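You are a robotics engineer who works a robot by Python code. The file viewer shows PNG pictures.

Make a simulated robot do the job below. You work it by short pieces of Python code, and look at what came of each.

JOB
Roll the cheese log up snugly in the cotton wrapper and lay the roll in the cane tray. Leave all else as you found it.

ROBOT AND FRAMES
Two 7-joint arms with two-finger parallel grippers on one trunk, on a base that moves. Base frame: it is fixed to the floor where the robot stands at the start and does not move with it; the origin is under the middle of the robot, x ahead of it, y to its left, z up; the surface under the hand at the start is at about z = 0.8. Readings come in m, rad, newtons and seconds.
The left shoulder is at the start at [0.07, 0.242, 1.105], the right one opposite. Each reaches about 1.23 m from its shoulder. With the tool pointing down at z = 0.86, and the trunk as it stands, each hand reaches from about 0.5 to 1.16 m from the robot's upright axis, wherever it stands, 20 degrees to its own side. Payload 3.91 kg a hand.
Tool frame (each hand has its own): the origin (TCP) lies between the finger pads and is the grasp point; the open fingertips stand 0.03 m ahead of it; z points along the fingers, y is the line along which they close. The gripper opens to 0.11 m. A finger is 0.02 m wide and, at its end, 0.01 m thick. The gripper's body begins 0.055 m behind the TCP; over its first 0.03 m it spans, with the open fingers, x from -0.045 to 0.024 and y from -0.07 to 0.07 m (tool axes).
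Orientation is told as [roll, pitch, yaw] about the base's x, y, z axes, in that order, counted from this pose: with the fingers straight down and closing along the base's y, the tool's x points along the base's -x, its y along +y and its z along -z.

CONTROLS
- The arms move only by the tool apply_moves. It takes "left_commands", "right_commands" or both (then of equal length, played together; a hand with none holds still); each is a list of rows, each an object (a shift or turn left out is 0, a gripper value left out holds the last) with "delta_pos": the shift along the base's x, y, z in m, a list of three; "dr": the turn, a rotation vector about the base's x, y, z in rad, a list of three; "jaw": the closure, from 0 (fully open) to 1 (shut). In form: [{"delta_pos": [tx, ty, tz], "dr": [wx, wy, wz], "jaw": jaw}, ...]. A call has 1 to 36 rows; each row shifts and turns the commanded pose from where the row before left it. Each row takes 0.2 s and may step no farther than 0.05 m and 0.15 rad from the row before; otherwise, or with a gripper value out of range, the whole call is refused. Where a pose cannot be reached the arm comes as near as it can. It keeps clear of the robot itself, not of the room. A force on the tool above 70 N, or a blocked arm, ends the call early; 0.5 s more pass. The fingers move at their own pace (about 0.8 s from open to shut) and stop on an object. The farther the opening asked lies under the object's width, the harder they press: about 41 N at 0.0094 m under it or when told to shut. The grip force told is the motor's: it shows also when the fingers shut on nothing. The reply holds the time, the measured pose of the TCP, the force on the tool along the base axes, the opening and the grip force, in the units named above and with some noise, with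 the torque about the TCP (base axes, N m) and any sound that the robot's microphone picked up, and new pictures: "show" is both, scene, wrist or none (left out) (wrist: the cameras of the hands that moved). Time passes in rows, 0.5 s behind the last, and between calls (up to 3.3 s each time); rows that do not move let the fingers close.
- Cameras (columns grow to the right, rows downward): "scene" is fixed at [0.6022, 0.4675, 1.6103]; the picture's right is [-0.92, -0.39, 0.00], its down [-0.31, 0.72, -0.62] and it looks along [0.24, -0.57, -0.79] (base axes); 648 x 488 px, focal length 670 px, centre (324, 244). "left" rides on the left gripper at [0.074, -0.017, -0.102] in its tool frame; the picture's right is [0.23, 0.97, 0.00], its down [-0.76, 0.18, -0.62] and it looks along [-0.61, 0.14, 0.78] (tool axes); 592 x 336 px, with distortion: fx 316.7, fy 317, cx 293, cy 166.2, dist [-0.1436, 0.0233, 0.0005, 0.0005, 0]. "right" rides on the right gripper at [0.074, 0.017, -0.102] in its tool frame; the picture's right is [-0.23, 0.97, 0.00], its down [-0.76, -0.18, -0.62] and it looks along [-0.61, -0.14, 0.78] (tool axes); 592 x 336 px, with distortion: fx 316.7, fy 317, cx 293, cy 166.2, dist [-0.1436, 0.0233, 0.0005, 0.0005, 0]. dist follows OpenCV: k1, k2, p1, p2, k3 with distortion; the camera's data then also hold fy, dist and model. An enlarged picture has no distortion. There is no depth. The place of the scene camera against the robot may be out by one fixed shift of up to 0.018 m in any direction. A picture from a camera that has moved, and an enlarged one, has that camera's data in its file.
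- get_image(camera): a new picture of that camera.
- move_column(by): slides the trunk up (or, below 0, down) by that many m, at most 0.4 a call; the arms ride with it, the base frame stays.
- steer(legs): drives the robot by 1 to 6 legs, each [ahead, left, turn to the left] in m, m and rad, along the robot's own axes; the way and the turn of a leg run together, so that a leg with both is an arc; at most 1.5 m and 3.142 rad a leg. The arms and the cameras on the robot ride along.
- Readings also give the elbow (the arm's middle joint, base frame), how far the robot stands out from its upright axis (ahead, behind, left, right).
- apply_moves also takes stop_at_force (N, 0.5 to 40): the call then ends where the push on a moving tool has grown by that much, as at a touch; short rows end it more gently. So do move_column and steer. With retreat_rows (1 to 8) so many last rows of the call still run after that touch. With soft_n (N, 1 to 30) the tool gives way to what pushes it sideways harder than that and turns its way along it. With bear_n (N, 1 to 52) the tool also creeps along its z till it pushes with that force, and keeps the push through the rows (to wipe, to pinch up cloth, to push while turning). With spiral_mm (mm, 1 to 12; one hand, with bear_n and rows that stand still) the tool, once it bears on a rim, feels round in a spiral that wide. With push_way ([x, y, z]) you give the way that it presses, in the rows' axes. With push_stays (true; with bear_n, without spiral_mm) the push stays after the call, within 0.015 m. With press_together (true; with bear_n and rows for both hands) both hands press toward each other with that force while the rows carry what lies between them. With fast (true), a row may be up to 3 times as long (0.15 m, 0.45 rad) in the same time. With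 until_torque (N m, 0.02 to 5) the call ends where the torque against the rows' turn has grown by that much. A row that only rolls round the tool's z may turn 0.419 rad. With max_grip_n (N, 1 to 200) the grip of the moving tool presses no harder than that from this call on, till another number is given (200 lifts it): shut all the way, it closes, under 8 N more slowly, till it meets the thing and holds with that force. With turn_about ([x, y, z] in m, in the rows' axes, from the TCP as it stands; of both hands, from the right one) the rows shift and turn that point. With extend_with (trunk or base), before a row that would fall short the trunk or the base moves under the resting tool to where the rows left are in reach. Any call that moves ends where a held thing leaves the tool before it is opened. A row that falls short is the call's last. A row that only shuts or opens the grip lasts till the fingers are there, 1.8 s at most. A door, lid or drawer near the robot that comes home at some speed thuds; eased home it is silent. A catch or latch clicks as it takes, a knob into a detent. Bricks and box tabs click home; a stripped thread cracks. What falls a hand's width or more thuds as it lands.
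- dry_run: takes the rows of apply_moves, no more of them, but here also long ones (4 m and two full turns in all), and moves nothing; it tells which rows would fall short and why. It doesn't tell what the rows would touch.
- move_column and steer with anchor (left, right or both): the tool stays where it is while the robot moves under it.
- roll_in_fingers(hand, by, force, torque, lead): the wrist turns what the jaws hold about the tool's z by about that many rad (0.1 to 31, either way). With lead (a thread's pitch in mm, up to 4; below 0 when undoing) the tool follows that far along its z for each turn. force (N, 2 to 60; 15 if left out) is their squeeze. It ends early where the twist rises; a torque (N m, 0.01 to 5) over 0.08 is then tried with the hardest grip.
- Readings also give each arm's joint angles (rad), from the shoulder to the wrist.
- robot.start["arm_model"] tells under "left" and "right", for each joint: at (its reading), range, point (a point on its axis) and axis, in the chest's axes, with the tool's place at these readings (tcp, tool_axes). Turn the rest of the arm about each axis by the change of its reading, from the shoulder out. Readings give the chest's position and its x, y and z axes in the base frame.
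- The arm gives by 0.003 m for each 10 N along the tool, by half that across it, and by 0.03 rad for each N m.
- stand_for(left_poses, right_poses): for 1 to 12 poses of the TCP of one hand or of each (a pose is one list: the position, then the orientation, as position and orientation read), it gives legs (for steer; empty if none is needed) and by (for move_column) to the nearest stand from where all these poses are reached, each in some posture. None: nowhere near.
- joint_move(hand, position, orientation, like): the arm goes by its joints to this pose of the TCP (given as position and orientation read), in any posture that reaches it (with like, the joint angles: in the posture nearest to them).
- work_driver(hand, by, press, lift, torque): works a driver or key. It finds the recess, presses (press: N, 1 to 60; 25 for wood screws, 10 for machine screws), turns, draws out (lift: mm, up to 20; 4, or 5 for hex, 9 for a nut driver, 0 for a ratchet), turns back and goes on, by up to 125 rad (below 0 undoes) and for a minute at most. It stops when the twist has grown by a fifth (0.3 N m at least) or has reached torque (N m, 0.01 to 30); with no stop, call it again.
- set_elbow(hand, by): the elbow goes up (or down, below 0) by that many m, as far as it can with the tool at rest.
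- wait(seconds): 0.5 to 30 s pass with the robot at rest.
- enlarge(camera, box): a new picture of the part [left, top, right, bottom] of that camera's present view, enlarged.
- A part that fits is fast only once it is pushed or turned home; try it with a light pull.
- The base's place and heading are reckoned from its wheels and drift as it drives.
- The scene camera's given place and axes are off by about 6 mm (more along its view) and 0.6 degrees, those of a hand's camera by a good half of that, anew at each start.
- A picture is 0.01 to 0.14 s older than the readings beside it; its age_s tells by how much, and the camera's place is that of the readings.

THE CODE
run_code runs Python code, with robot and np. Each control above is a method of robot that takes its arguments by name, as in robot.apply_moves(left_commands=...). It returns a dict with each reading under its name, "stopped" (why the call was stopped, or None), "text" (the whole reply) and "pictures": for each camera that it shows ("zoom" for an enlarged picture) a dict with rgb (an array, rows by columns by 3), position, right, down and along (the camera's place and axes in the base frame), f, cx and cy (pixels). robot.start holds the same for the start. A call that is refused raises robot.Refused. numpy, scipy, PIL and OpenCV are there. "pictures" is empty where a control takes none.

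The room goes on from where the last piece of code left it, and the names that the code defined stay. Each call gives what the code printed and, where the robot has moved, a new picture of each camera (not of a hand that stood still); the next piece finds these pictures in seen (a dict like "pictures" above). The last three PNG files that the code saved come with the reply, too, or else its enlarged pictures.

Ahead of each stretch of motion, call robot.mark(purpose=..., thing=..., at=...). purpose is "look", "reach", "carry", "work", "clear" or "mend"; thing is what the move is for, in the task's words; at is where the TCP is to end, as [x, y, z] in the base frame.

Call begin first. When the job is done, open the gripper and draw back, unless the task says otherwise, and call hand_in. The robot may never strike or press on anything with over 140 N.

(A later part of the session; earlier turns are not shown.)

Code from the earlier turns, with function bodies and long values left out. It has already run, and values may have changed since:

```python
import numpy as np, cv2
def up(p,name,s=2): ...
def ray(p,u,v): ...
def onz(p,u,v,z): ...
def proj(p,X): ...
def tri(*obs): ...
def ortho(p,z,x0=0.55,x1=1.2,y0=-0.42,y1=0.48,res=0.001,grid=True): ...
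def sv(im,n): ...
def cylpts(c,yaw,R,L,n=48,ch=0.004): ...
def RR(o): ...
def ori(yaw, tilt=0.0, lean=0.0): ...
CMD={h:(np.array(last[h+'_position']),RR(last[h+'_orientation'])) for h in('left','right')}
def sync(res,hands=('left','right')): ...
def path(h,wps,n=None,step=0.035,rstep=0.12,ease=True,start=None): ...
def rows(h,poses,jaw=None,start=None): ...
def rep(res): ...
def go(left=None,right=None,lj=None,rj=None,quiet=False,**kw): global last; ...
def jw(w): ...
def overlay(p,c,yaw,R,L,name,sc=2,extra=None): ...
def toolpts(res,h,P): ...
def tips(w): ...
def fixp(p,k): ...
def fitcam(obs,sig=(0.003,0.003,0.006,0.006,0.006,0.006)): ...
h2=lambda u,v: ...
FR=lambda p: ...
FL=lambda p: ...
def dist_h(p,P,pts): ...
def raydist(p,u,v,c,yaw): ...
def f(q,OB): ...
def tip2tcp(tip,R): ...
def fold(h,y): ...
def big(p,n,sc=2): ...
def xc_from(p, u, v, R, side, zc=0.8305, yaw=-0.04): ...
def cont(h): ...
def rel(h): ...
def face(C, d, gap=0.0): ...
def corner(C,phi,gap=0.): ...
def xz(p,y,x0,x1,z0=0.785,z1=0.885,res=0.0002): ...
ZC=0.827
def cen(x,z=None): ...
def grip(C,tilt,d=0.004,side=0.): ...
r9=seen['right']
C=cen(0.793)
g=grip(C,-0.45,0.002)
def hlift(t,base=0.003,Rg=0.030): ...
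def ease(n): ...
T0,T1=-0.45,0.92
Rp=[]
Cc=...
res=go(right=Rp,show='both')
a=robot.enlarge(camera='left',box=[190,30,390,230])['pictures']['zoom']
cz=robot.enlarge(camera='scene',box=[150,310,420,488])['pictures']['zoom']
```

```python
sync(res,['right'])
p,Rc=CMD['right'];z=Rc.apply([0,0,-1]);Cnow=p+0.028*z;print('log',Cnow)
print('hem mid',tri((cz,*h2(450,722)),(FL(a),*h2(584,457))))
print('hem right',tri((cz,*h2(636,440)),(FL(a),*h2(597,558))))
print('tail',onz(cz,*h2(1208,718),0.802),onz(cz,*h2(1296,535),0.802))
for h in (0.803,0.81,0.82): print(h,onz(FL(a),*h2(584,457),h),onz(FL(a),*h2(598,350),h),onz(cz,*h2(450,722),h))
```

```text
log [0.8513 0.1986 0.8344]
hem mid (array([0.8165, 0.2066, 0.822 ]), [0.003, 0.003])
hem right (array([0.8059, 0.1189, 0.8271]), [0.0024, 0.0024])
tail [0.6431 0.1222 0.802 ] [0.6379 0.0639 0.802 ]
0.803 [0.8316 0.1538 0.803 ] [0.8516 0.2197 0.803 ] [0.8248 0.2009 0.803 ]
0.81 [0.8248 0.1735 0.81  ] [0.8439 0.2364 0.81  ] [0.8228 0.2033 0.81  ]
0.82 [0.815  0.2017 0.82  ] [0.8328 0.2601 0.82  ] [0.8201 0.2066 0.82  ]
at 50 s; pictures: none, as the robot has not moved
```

```python
T0,T1=0.80,-0.05
Rp=[]
for e in ease(8):
    t=T0+(T1-T0)*e;Cx=0.851+0.02*(t-T0)
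    Cc=cen(Cx,ZC+hlift(t,0.001))+[0,0.002,0];Rp.append(grip(Cc,t,0.002))
print(Cc)
robot.mark(purpose='work',thing='roll the cheese log up in the cotton wrapper',at=[float(x) for x in Rp[-1][0]])
res=go(right=Rp,show='both')
a=robot.enlarge(camera='left',box=[190,30,390,230])['pictures']['zoom']
cz=robot.enlarge(camera='scene',box=[150,310,420,488])['pictures']['zoom']
big(a,'a.png');big(cz,'b.png')
```

```text
[0.834  0.2013 0.828 ]
t: 52.0
left_position: [0.7309, 0.4603, 0.9138]
left_orientation: [0.997, -0.003, -2.107]
left_ft_force: [0.7, -0.3, 0.4]
left_ft_torque: [0.0, -0.02, 0.02]
left_gripper_width: 0.0219
left_grip_force: 0.0
left_joint angles: [1.148, 1.484, -1.286, 2.063, 1.389, -0.469, -1.477]
left_elbow: [0.149, 0.7795, 1.0774]
right_position: [0.8318, 0.2001, 0.857]
right_orientation: [0.048, 0.004, -1.614]
right_ft_force: [0.0, 0.2, -0.8]
right_ft_torque: [0.01, 0.0, 0.04]
right_gripper_width: 0.0585
right_grip_force: 12.4
right_joint angles: [1.951, -0.054, -2.246, 1.332, -1.014, 1.025, -0.415]
right_elbow: [0.5774, -0.1825, 1.2821]
right joints allow a turn about the tool's z of: [3.665, -2.618]
trunk travel left (down, up): [-0.55, 0.39]
robot x, y, heading: [0.0002, -0.0007, -0.002]
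stands out: [0.886, 0.27, 0.868, 0.312]
chest position: [0.0104, 0.006, 1.103]
chest axes: [[1.0, -0.0002, -0.0089], [0.0001, 1.0, -0.0057], [0.0089, 0.0057, 0.9999]]
at 52 s; pictures: scene, right, a.png, b.png
```

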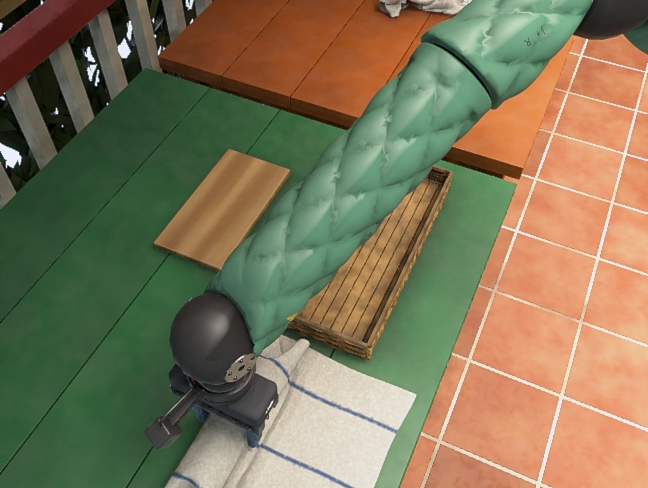

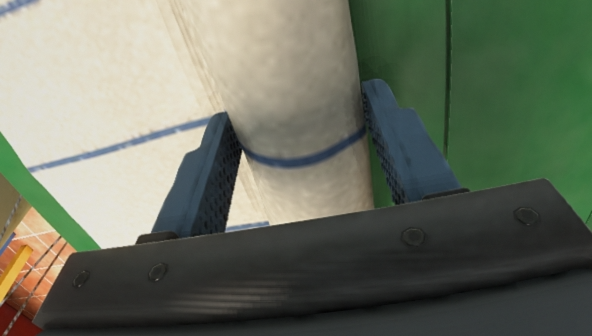

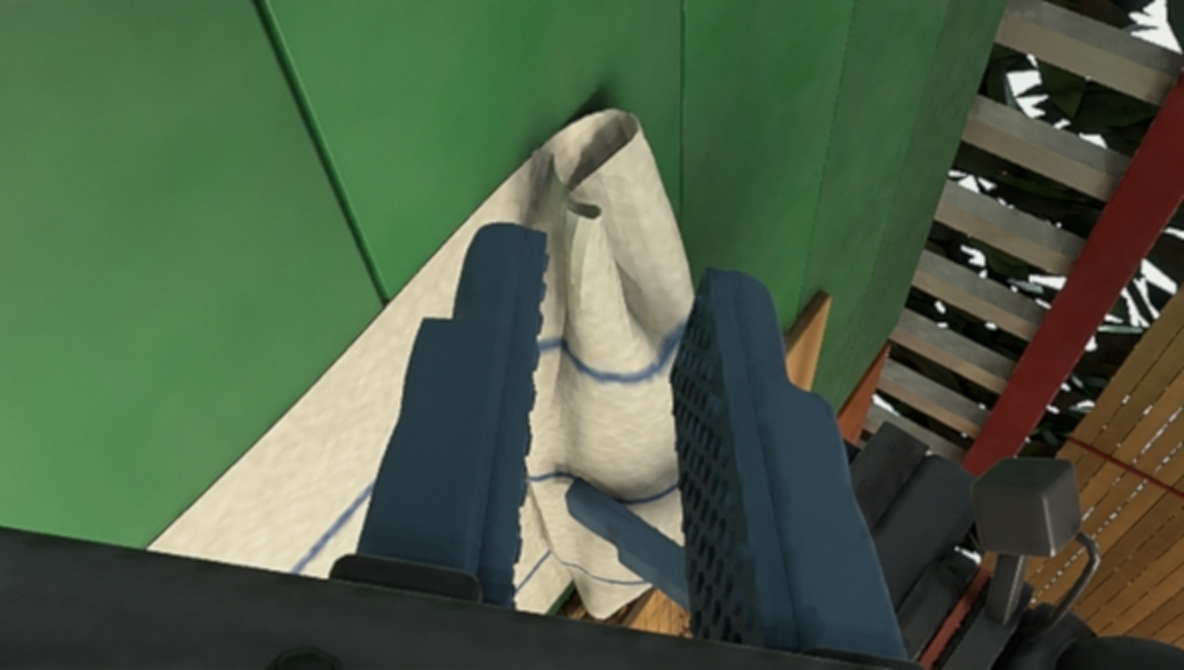

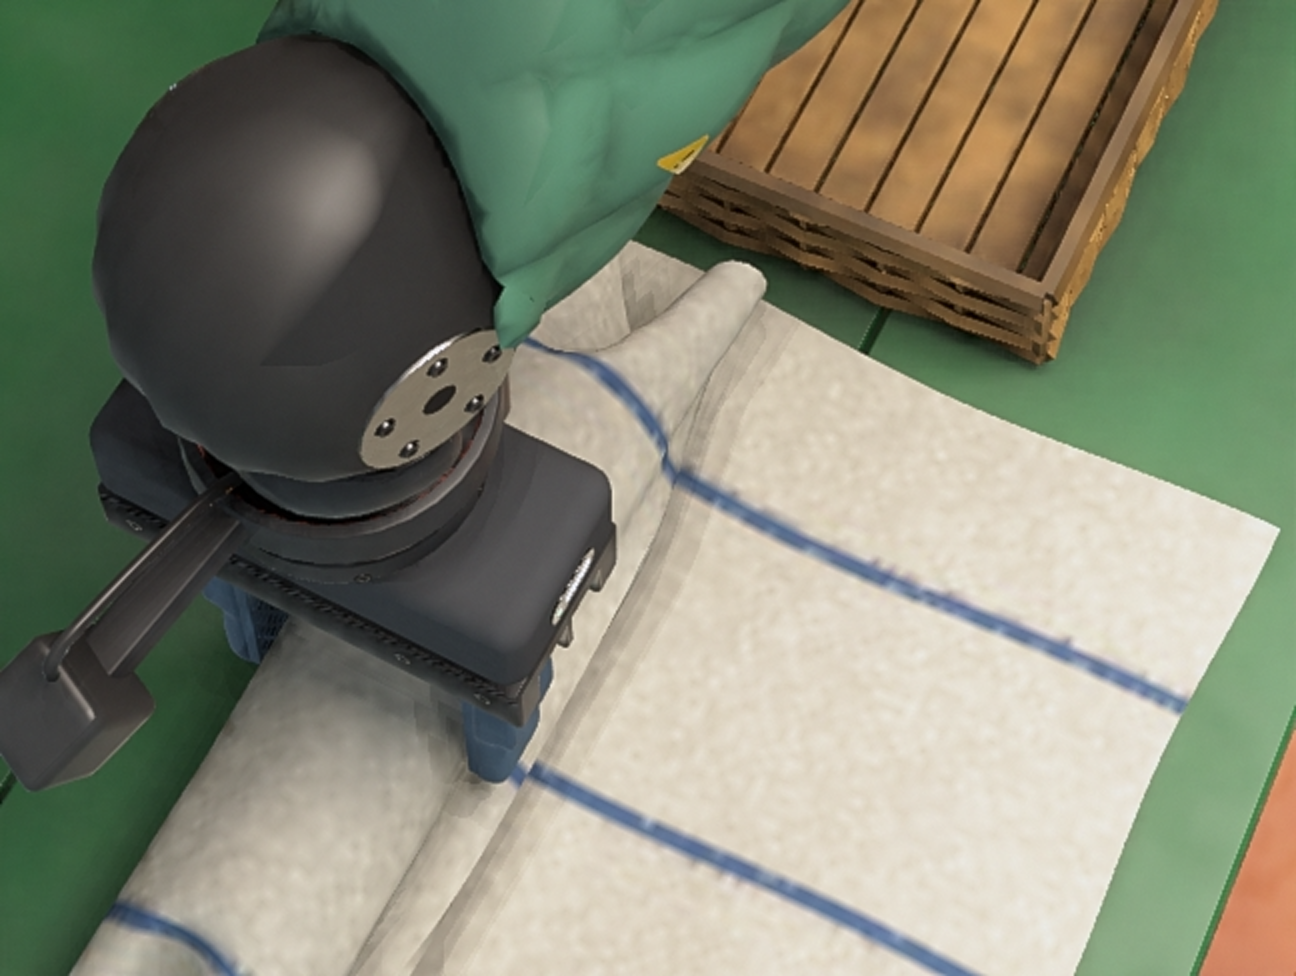

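```python
r10=seen['right'] if 'right' in seen else None
print('hem mid',tri((cz,*h2(517,783)),(FL(a),*h2(529,480))))
print('corner mid',onz(FL(a),*h2(565,476),0.806),onz(FL(a),*h2(565,476),0.81))
print('tail',onz(cz,*h2(1186,708),0.802))
b=robot.enlarge(camera='right',box=[120,0,330,160])['pictures']['zoom']
a2=robot.enlarge(camera='left',box=[250,110,330,230])['pictures']['zoom']
cz2=robot.enlarge(camera='scene',box=[210,410,300,488])['pictures']['zoom']
big(b,'a.png');big(a2,'b.png');big(cz2,'c.png')
```

```text
hem mid (array([0.7956, 0.2107, 0.811 ]), [0.0037, 0.0037])
corner mid [0.8148 0.1672 0.806 ] [0.8113 0.1784 0.81  ]
tail [0.6493 0.1219 0.802 ]
at 52 s; pictures: a.png, b.png, c.png
```

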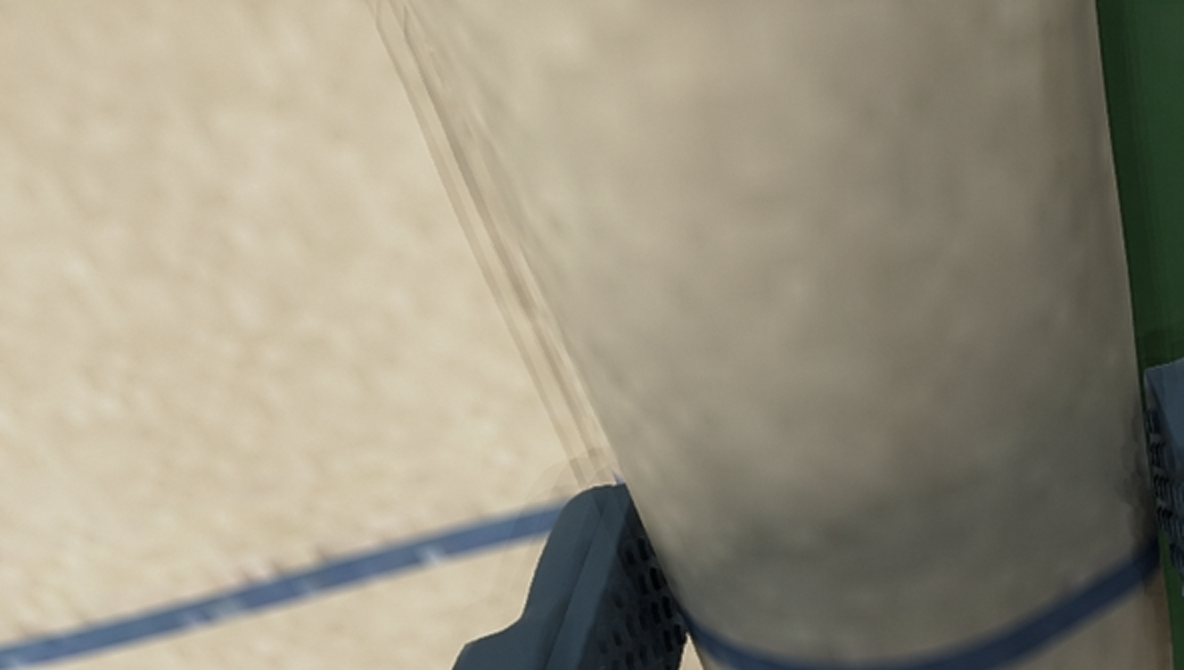

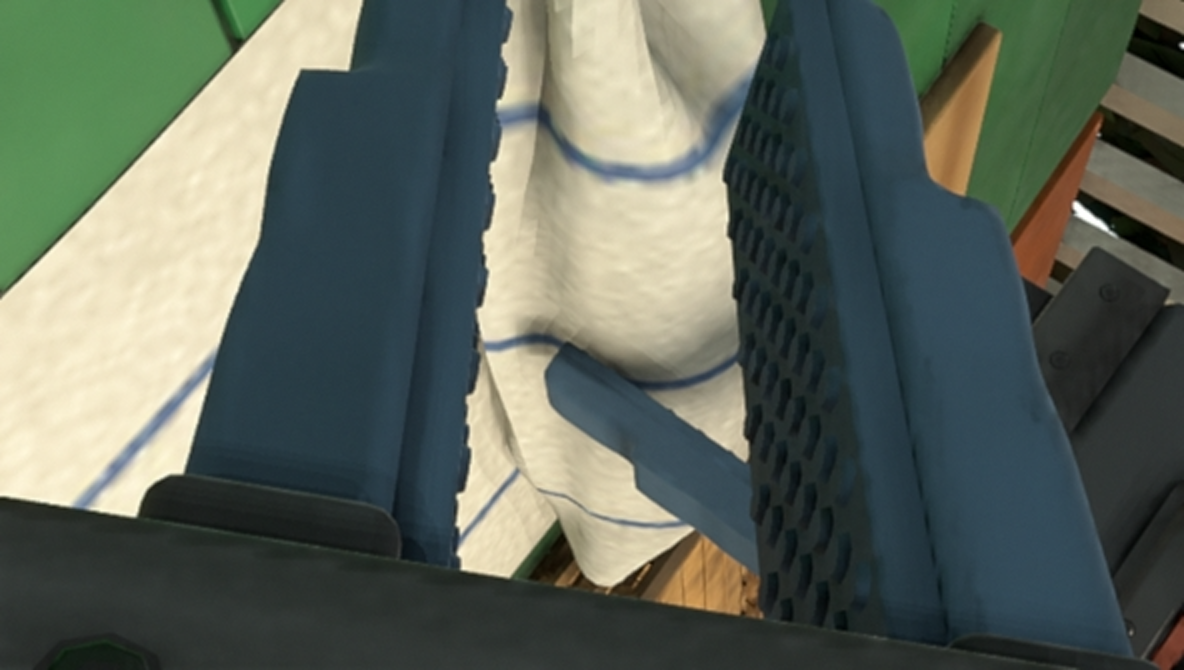

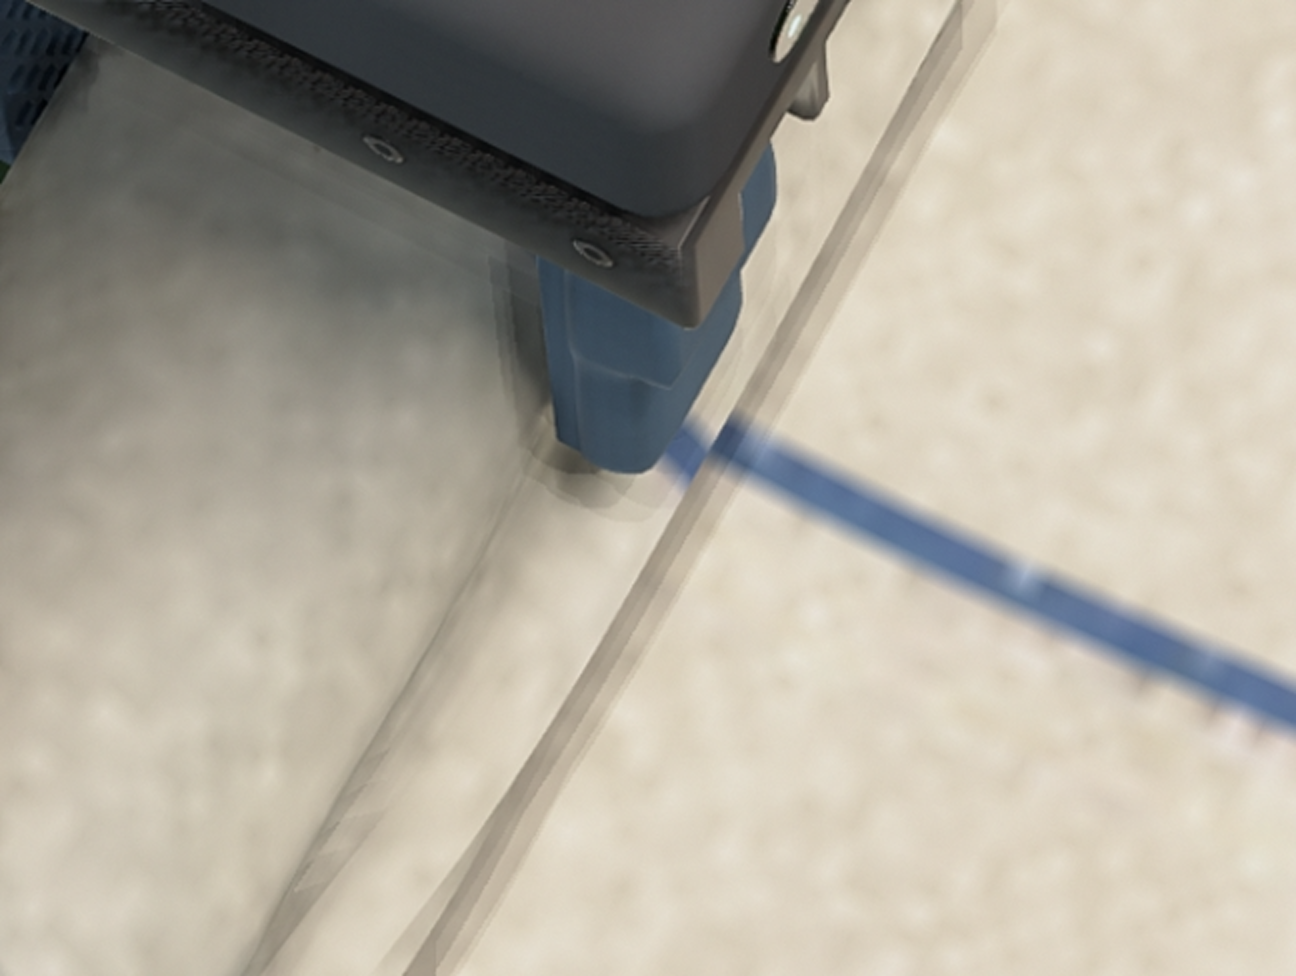

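```python
T0,T1=-0.05,-0.64
Rp=[]
for e,hh in zip(ease(6),(0.002,0.004,0.006,0.006,0.004,0.002)):
    t=T0+(T1-T0)*e;Cx=0.834+0.02*(t-T0)
    Cc=cen(Cx,ZC+hh)+[0,0.002,0];Rp.append(grip(Cc,t,0.002))
print(Cc)
robot.mark(purpose='work',thing='roll the cheese log up in the cotton wrapper',at=[float(x) for x in Rp[-1][0]])
res=go(right=Rp,show='both')
b=robot.enlarge(camera='right',box=[120,0,400,230])['pictures']['zoom']
a=robot.enlarge(camera='left',box=[220,50,360,230])['pictures']['zoom']
cz=robot.enlarge(camera='scene',box=[170,320,400,488])['pictures']['zoom']
big(b,'a.png');big(a,'b.png');big(cz,'c.png')
```

```text
[0.8222 0.2018 0.829 ]
t: 53.7
left_position: [0.7308, 0.46, 0.9143]
left_orientation: [0.997, -0.003, -2.109]
left_ft_force: [0.6, 0.4, 0.5]
left_ft_torque: [0.0, 0.0, 0.01]
left_gripper_width: 0.0219
left_grip_force: 0.1
left_joint angles: [1.148, 1.484, -1.286, 2.063, 1.388, -0.468, -1.475]
left_elbow: [0.149, 0.7788, 1.0817]
right_position: [0.8046, 0.2035, 0.8525]
right_orientation: [0.637, 0.005, -1.614]
right_ft_force: [-0.1, 0.6, -2.6]
right_ft_torque: [-0.01, 0.05, -0.01]
right_gripper_width: 0.0585
right_grip_force: 12.8
right_joint angles: [1.984, -0.037, -2.234, 1.644, -1.904, 0.976, 0.335]
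right_elbow: [0.5746, -0.1914, 1.3024]
right joints allow a turn about the tool's z of: [3.491, -3.316]
trunk travel left (down, up): [-0.55, 0.39]
robot x, y, heading: [0.0002, -0.0007, -0.002]
stands out: [0.856, 0.27, 0.868, 0.314]
chest position: [0.0094, 0.0064, 1.1041]
chest axes: [[1.0, -0.0001, -0.0089], [0.0, 1.0, -0.0054], [0.0089, 0.0054, 0.9999]]
at 54 s; pictures: scene, right, a.png, b.png, c.png
```

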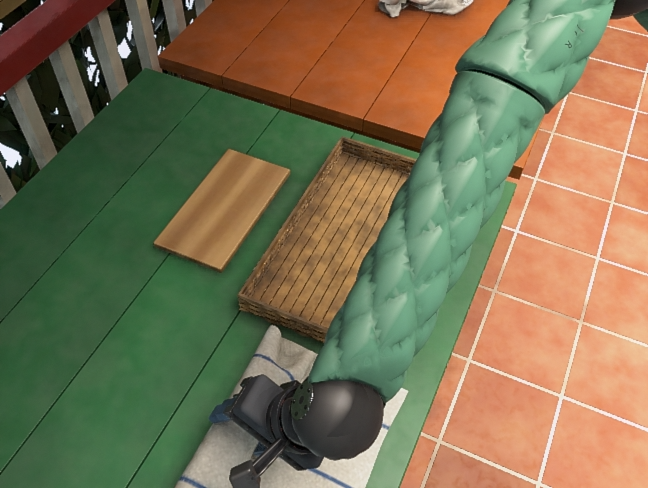

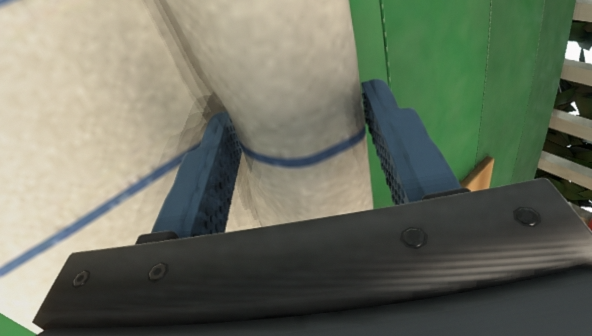

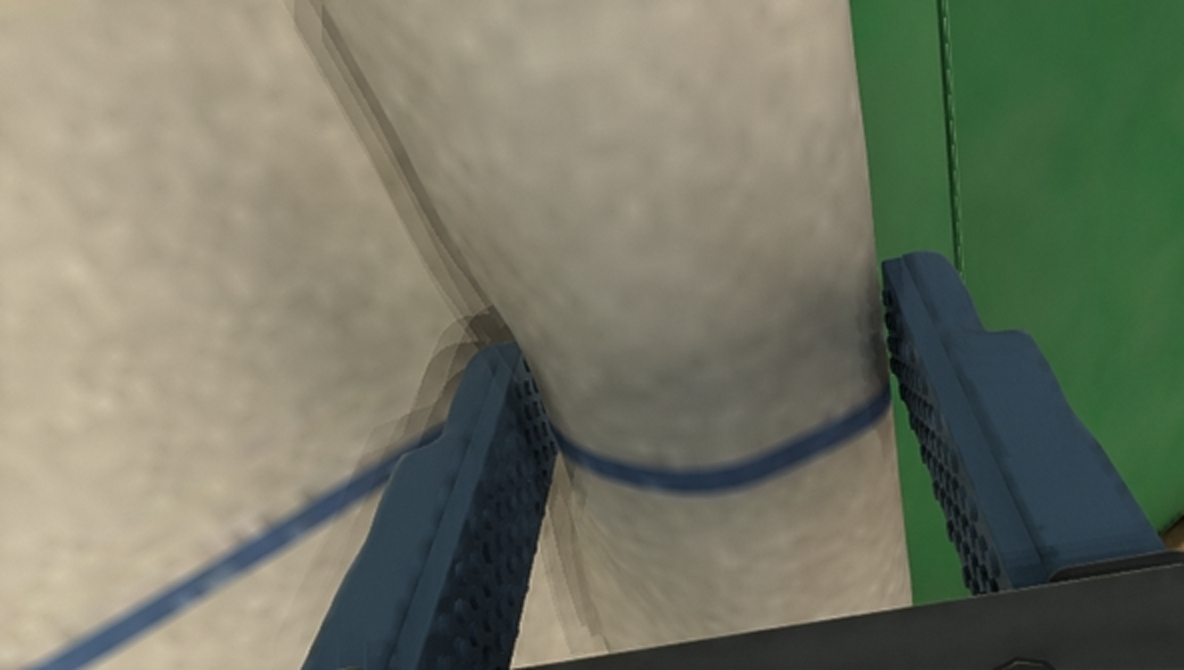

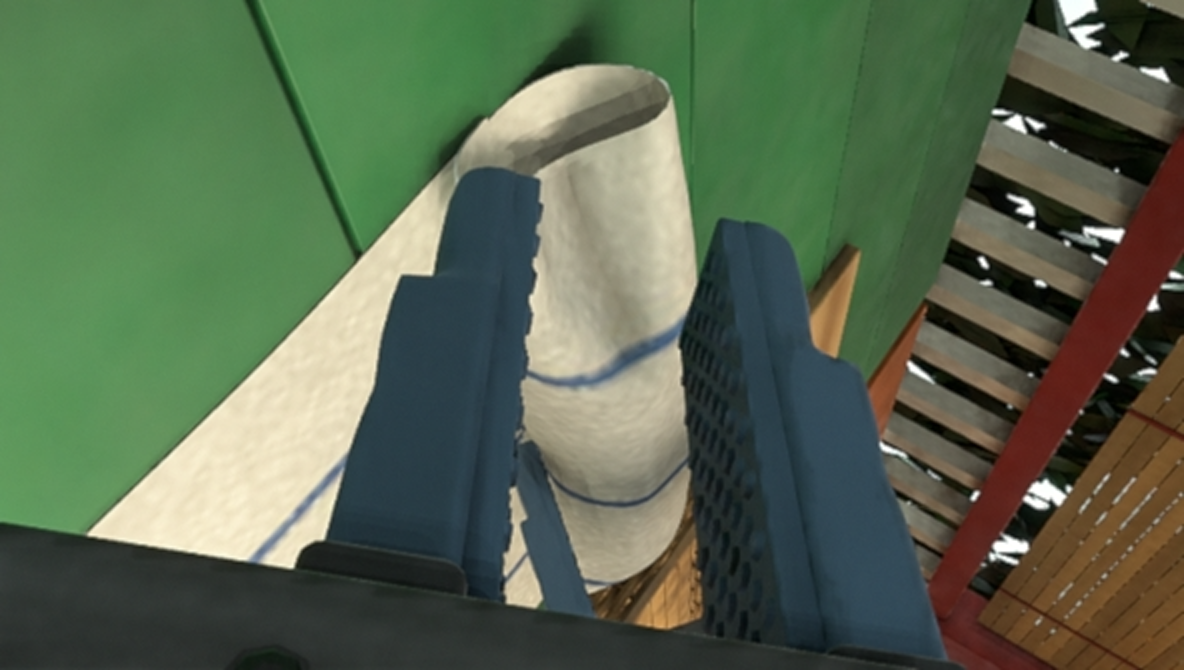

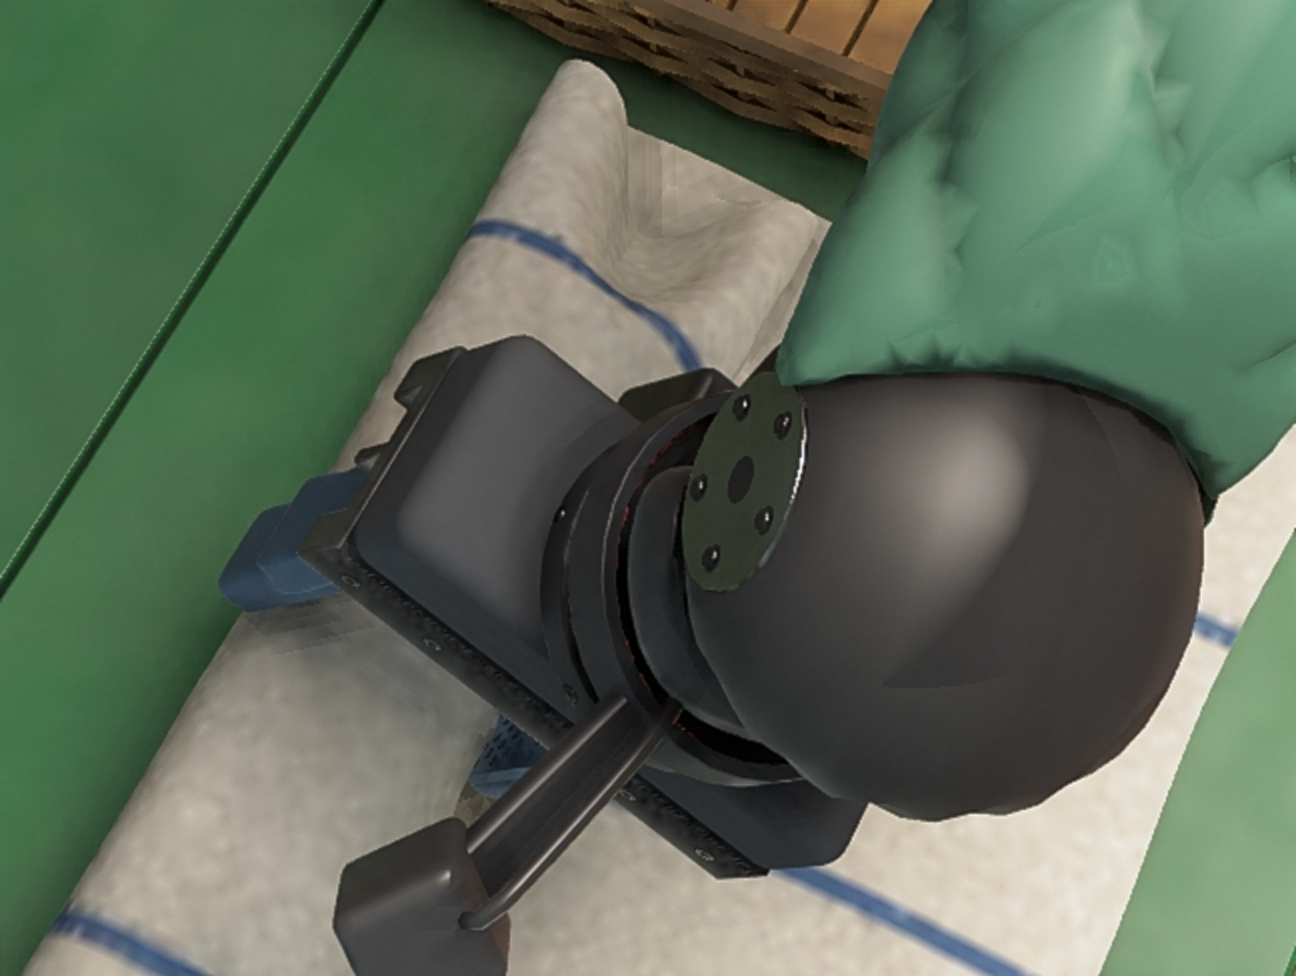

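```python
def swing(Cx,T0,T1,wopen,n=10,ZCg=0.8275,d=0.002,side=-0.002,yoff=0.002):
    p0,R0_=CMD['right'];out=[(p0,R0_)];J=[jw(wopen)]
    for i,e in enumerate(ease(n)):
        t=T0+(T1-T0)*e;dd=d-0.008*np.sin(np.pi*e)**0.7*(e<1)
        sd=0.002*(1-e)+side*e
        out.append(grip(cen(Cx,ZCg+0.001*(1-e))+[0,yoff,0],t,dd,sd))
        J.append(jw(wopen+0.012) if 1<=i<n-4 else jw(wopen))
    return out,J
Rp,J=swing(0.8215,-0.64,0.60,0.071)
print(robot.dry_run(right_commands=rows('right',Rp,J))['text'],max(np.linalg.norm(x['dr']) for x in rows('right',Rp)))
robot.mark(purpose='reach',thing='next grip on the cheese log in the cotton wrapper',at=[float(x) for x in Rp[-1][0]])
res=go(right=Rp,rj=J,show='both')
a=robot.enlarge(camera='left',box=[220,50,360,230])['pictures']['zoom']
cz=robot.enlarge(camera='scene',box=[170,320,420,488])['pictures']['zoom']
big(a,'b.png');big(cz,'c.png')
```

```text
every row is in reach 0.14418604651162797
t: 56.8
left_position: [0.7304, 0.4601, 0.9143]
left_orientation: [0.997, -0.003, -2.107]
left_ft_force: [-0.1, -0.4, -0.3]
left_ft_torque: [0.01, 0.0, 0.01]
left_gripper_width: 0.0219
left_grip_force: 0.1
left_joint angles: [1.148, 1.485, -1.286, 2.065, 1.386, -0.468, -1.475]
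left_elbow: [0.149, 0.7788, 1.0817]
right_position: [0.8358, 0.201, 0.8523]
right_orientation: [-0.598, 0.001, -1.613]
right_ft_force: [0.4, -0.2, -0.4]
right_ft_torque: [-0.02, -0.07, 0.0]
right_gripper_width: 0.0707
right_grip_force: 0.7
right_joint angles: [1.613, -0.056, -1.876, 0.897, -0.86, 1.703, -0.628]
right_elbow: [0.6074, -0.1767, 1.1166]
right joints allow a turn about the tool's z of: [3.84, -2.443]
trunk travel left (down, up): [-0.55, 0.39]
robot x, y, heading: [0.0002, -0.0007, -0.002]
stands out: [1.013, 0.27, 0.868, 0.309]
chest position: [0.0101, 0.0066, 1.105]
chest axes: [[1.0, -0.0002, -0.0094], [0.0001, 1.0, -0.0055], [0.0094, 0.0055, 0.9999]]
at 57 s; pictures: scene, right, b.png, c.png
```

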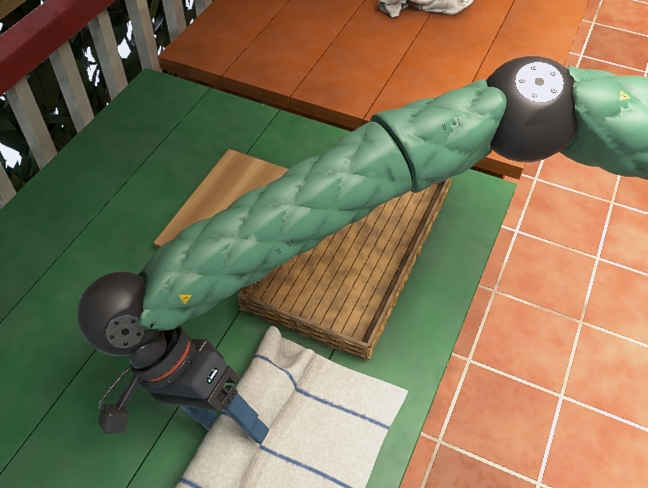

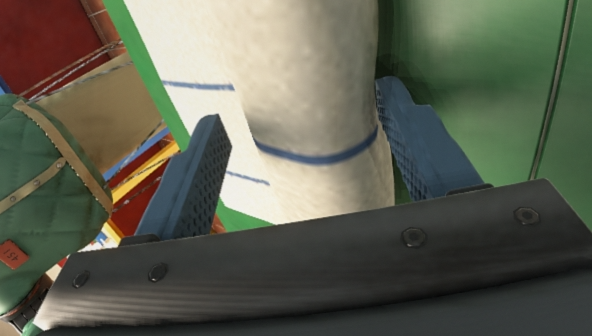

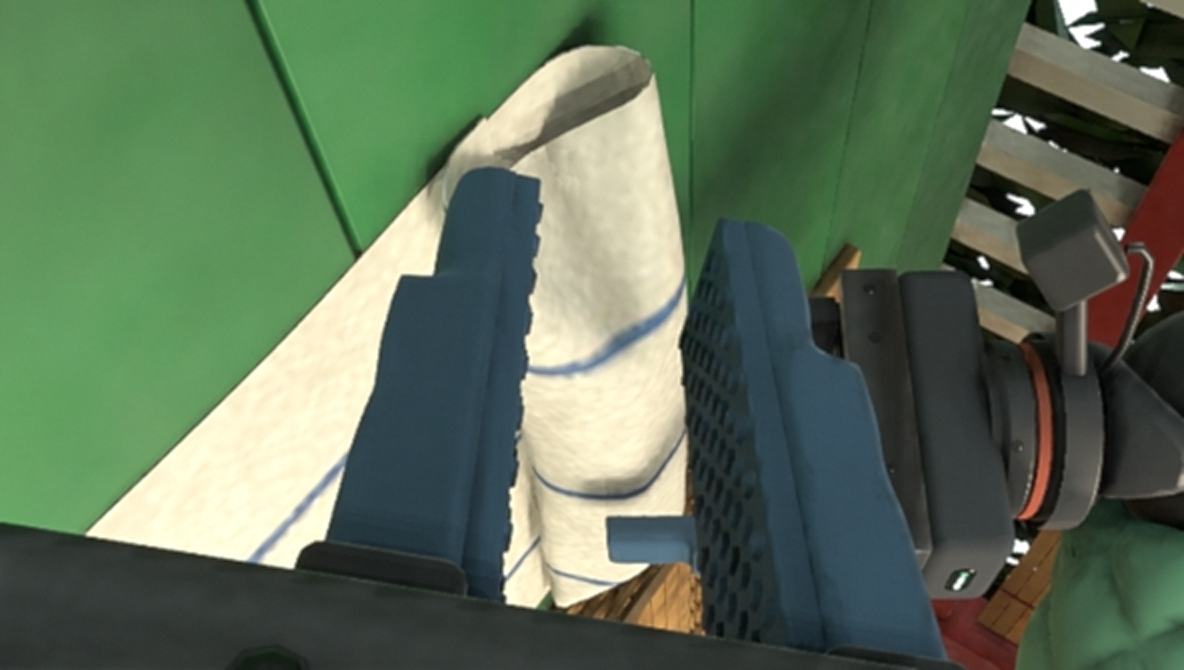

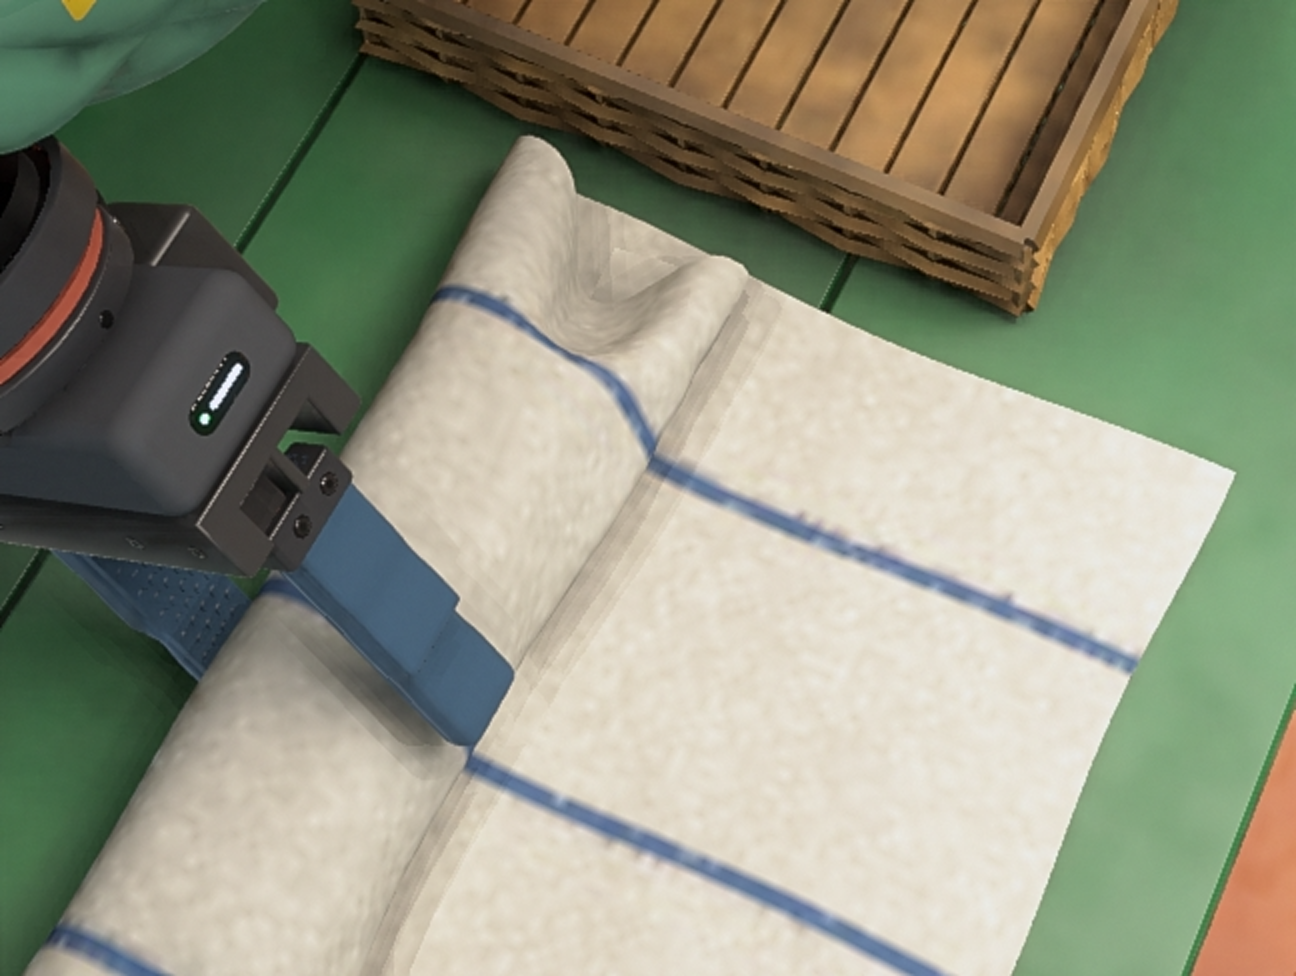

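```python
def close_at(C,t,d=0.002,side=0.):
    g=grip(C,t,d,side)
    res=go(right=[g,g],rj=[1.0,1.0],quiet=True,show='wrist',max_grip_n=15);print('grip',res['right_gripper_width'],res['right_grip_force'],res['right_ft_force'],res['stopped'])
    return res
def stroke(Cx,T0,T1,k=0.02,n=10,z0=0.8275,z1=0.829,d=0.002,yoff=0.002):
    out=[]
    for e in ease(n):
        t=T0+(T1-T0)*e
        out.append(grip(cen(Cx+k*(t-T0),z0+(z1-z0)*e)+[0,yoff,0],t,d))
    return out
robot.mark(purpose='work',thing='roll the cheese log up in the cotton wrapper',at=[0.781,0.204,0.852])
res=close_at(cen(0.8215,0.8275)+[0,0.002,0],0.60)
big(res['pictures']['right'],'a.png',1)
if 0.055<res['right_gripper_width']<0.068:
    Rp=stroke(0.8215,0.60,-0.64)
    res=go(right=Rp,show='both')
    b=robot.enlarge(camera='right',box=[120,0,400,230])['pictures']['zoom']
    a=robot.enlarge(camera='left',box=[200,50,360,230])['pictures']['zoom']
    big(b,'b.png');big(a,'c.png')
```

```text
grip 0.0586 9.5 [1.5, 0.6, 0.6] None
t: 60.6
left_position: [0.7307, 0.4599, 0.9142]
left_orientation: [0.997, -0.003, -2.107]
left_ft_force: [0.0, -0.3, -1.2]
left_ft_torque: [0.0, 0.01, 0.0]
left_gripper_width: 0.0219
left_grip_force: 0.0
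left_joint angles: [1.148, 1.484, -1.286, 2.061, 1.388, -0.469, -1.477]
left_elbow: [0.1528, 0.7771, 1.0801]
right_position: [0.7783, 0.2049, 0.8541]
right_orientation: [0.645, 0.004, -1.604]
right_ft_force: [-1.1, 0.7, 1.9]
right_ft_torque: [0.01, -0.01, 0.02]
right_gripper_width: 0.0597
right_grip_force: 16.8
right_joint angles: [2.011, -0.047, -2.241, 1.703, -1.922, 0.981, 0.394]
right_elbow: [0.5695, -0.1884, 1.3148]
right joints allow a turn about the tool's z of: [3.316, -3.491]
trunk travel left (down, up): [-0.55, 0.39]
robot x, y, heading: [0.0002, -0.0007, -0.002]
stands out: [0.829, 0.27, 0.868, 0.313]
chest position: [0.008, 0.0059, 1.1048]
chest axes: [[1.0, -0.0001, -0.0081], [0.0, 1.0, -0.0054], [0.0081, 0.0054, 1.0]]
at 61 s; pictures: scene, right, a.png, b.png, c.png
```

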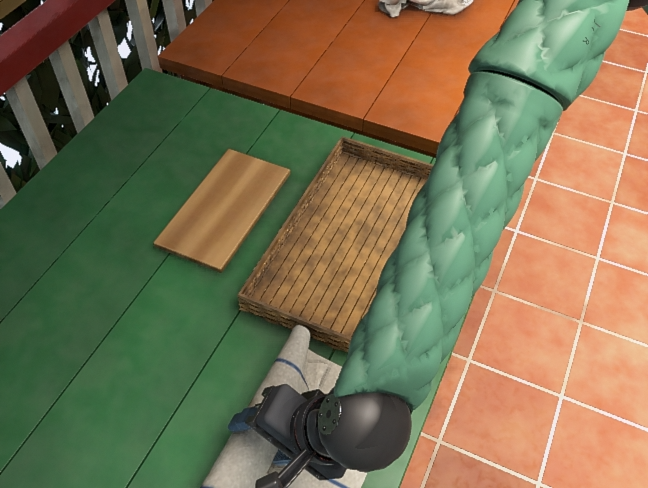

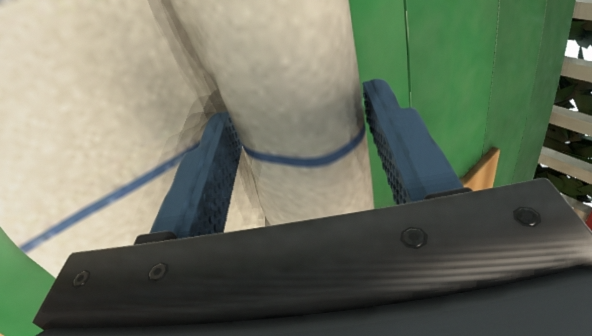

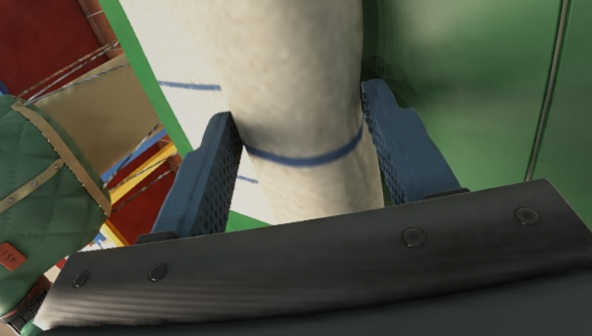

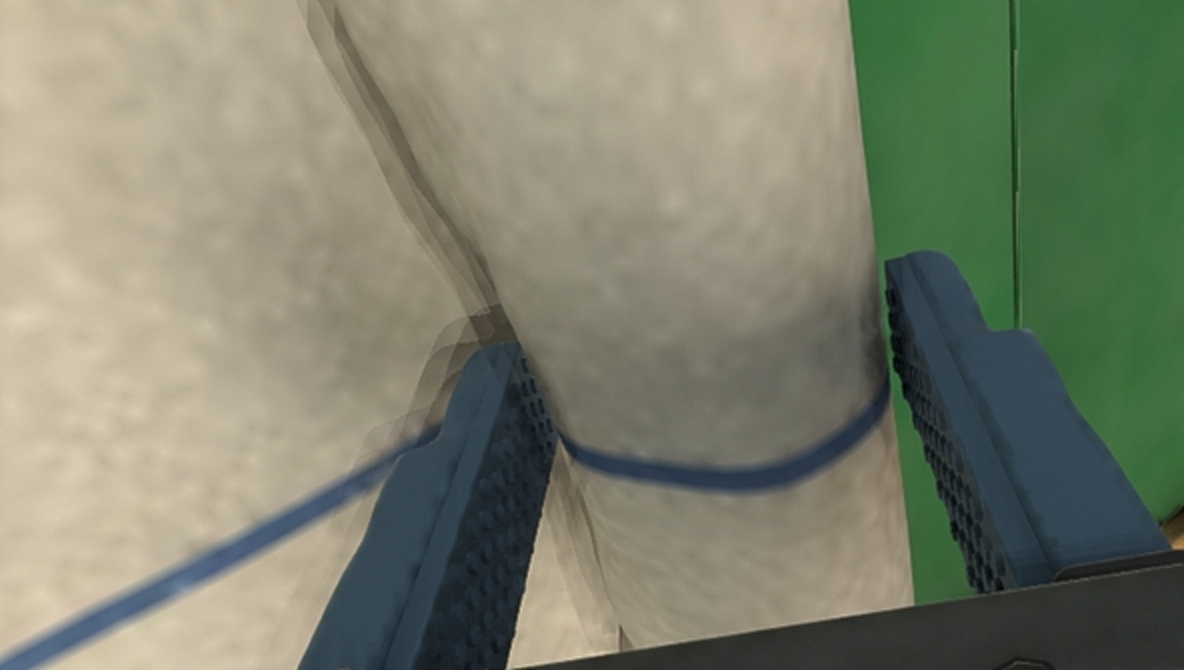

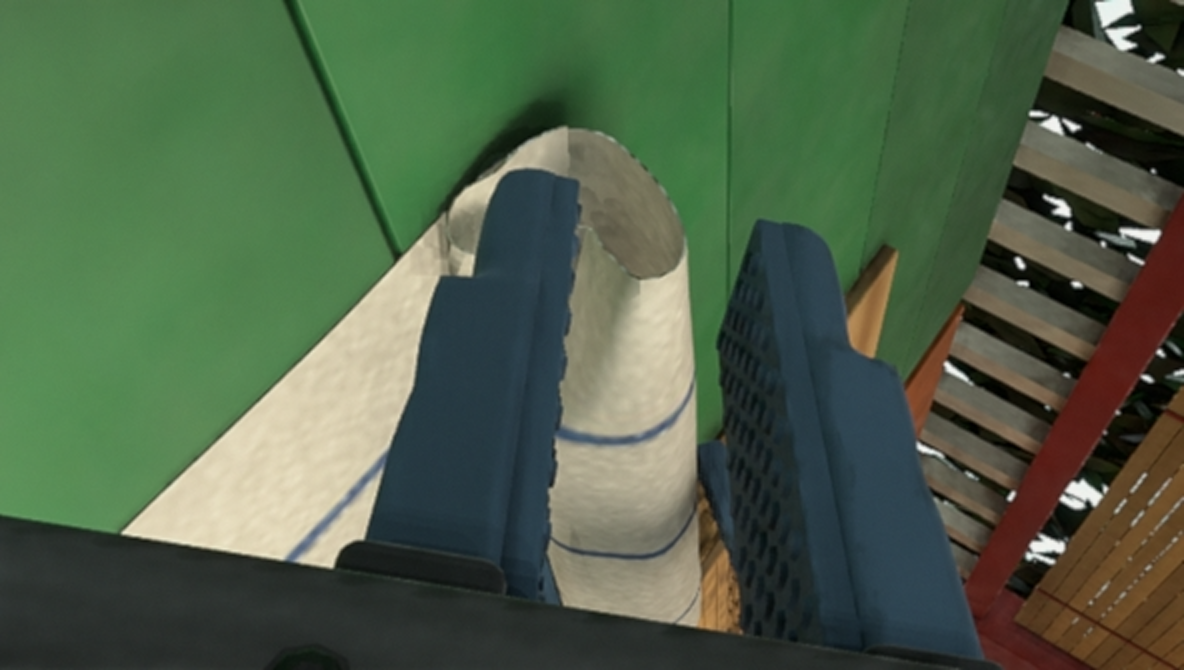

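```python
Rp,J=swing(0.7965,-0.64,0.60,0.072,ZCg=0.8285)
robot.mark(purpose='reach',thing='next grip on the cheese log in the cotton wrapper',at=[float(x) for x in Rp[-1][0]])
res=go(right=Rp,rj=J,show='both')
cz=robot.enlarge(camera='scene',box=[170,320,420,488])['pictures']['zoom']
big(cz,'c.png')
```

```text
t: 63.5
left_position: [0.7303, 0.4601, 0.9144]
left_orientation: [0.997, -0.003, -2.107]
left_ft_force: [0.6, -0.3, -0.8]
left_ft_torque: [0.01, 0.0, -0.02]
left_gripper_width: 0.0219
left_grip_force: 0.0
left_joint angles: [1.148, 1.485, -1.286, 2.065, 1.388, -0.468, -1.475]
left_elbow: [0.1482, 0.7815, 1.0805]
right_position: [0.8108, 0.2013, 0.855]
right_orientation: [-0.602, 0.002, -1.614]
right_ft_force: [0.7, 0.0, 0.5]
right_ft_torque: [-0.02, 0.01, 0.0]
right_gripper_width: 0.0719
right_grip_force: 0.0
right_joint angles: [1.641, -0.024, -1.901, 1.002, -0.827, 1.651, -0.586]
right_elbow: [0.6065, -0.1952, 1.132]
right joints allow a turn about the tool's z of: [3.84, -2.443]
trunk travel left (down, up): [-0.55, 0.39]
robot x, y, heading: [0.0002, -0.0007, -0.002]
stands out: [0.989, 0.27, 0.868, 0.309]
chest position: [0.0109, 0.0065, 1.1041]
chest axes: [[1.0, -0.0002, -0.0092], [0.0001, 1.0, -0.0054], [0.0092, 0.0054, 0.9999]]
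at 64 s; pictures: scene, right, c.png
```

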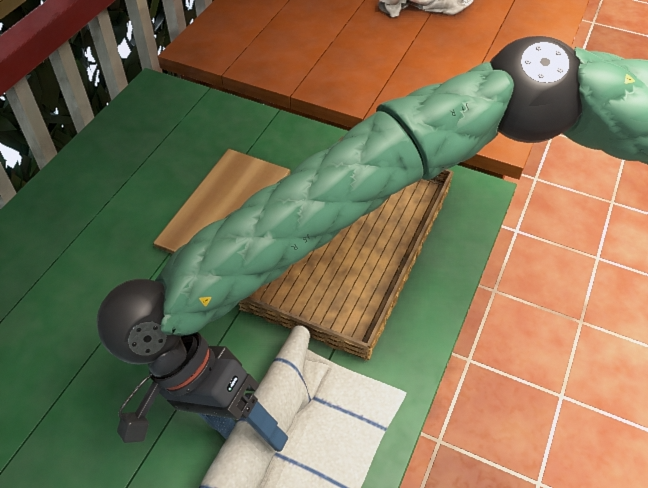

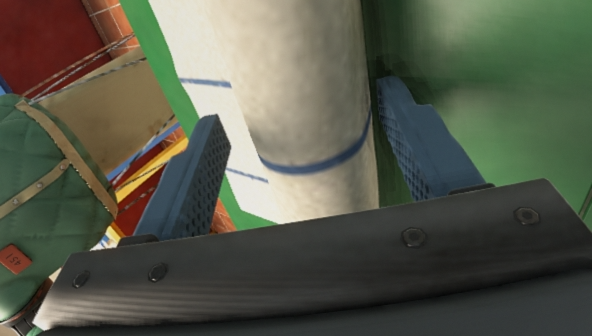

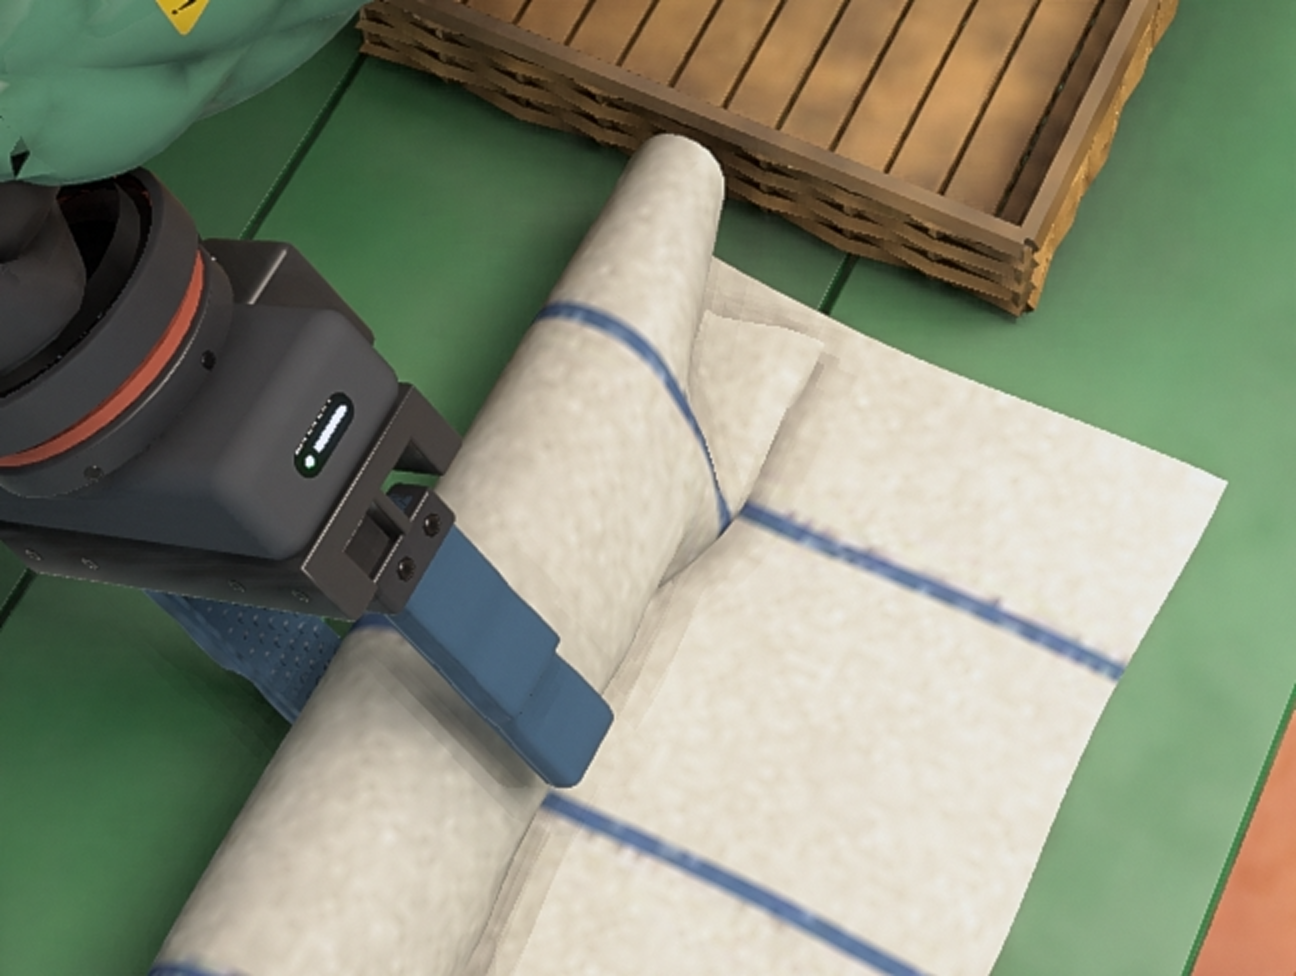

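```python
robot.mark(purpose='work',thing='roll the cheese log up in the cotton wrapper',at=[0.757,0.205,0.854])
res=close_at(cen(0.796,0.8295)+[0,0.002,0],0.60,side=-0.001)
big(res['pictures']['right'],'a.png',1)
if 0.055<res['right_gripper_width']<0.070:
    Rp=stroke(0.796,0.60,-0.66,k=0.018,z0=0.8295,z1=0.832)
    res=go(right=Rp,show='both')
    b=robot.enlarge(camera='right',box=[120,0,400,230])['pictures']['zoom']
    a=robot.enlarge(camera='left',box=[170,70,340,230])['pictures']['zoom']
    big(b,'b.png');big(a,'c.png')
```

```text
grip 0.0504 11.9 [0.5, 0.5, -0.3] None
at 66 s; pictures: scene, right, a.png
```

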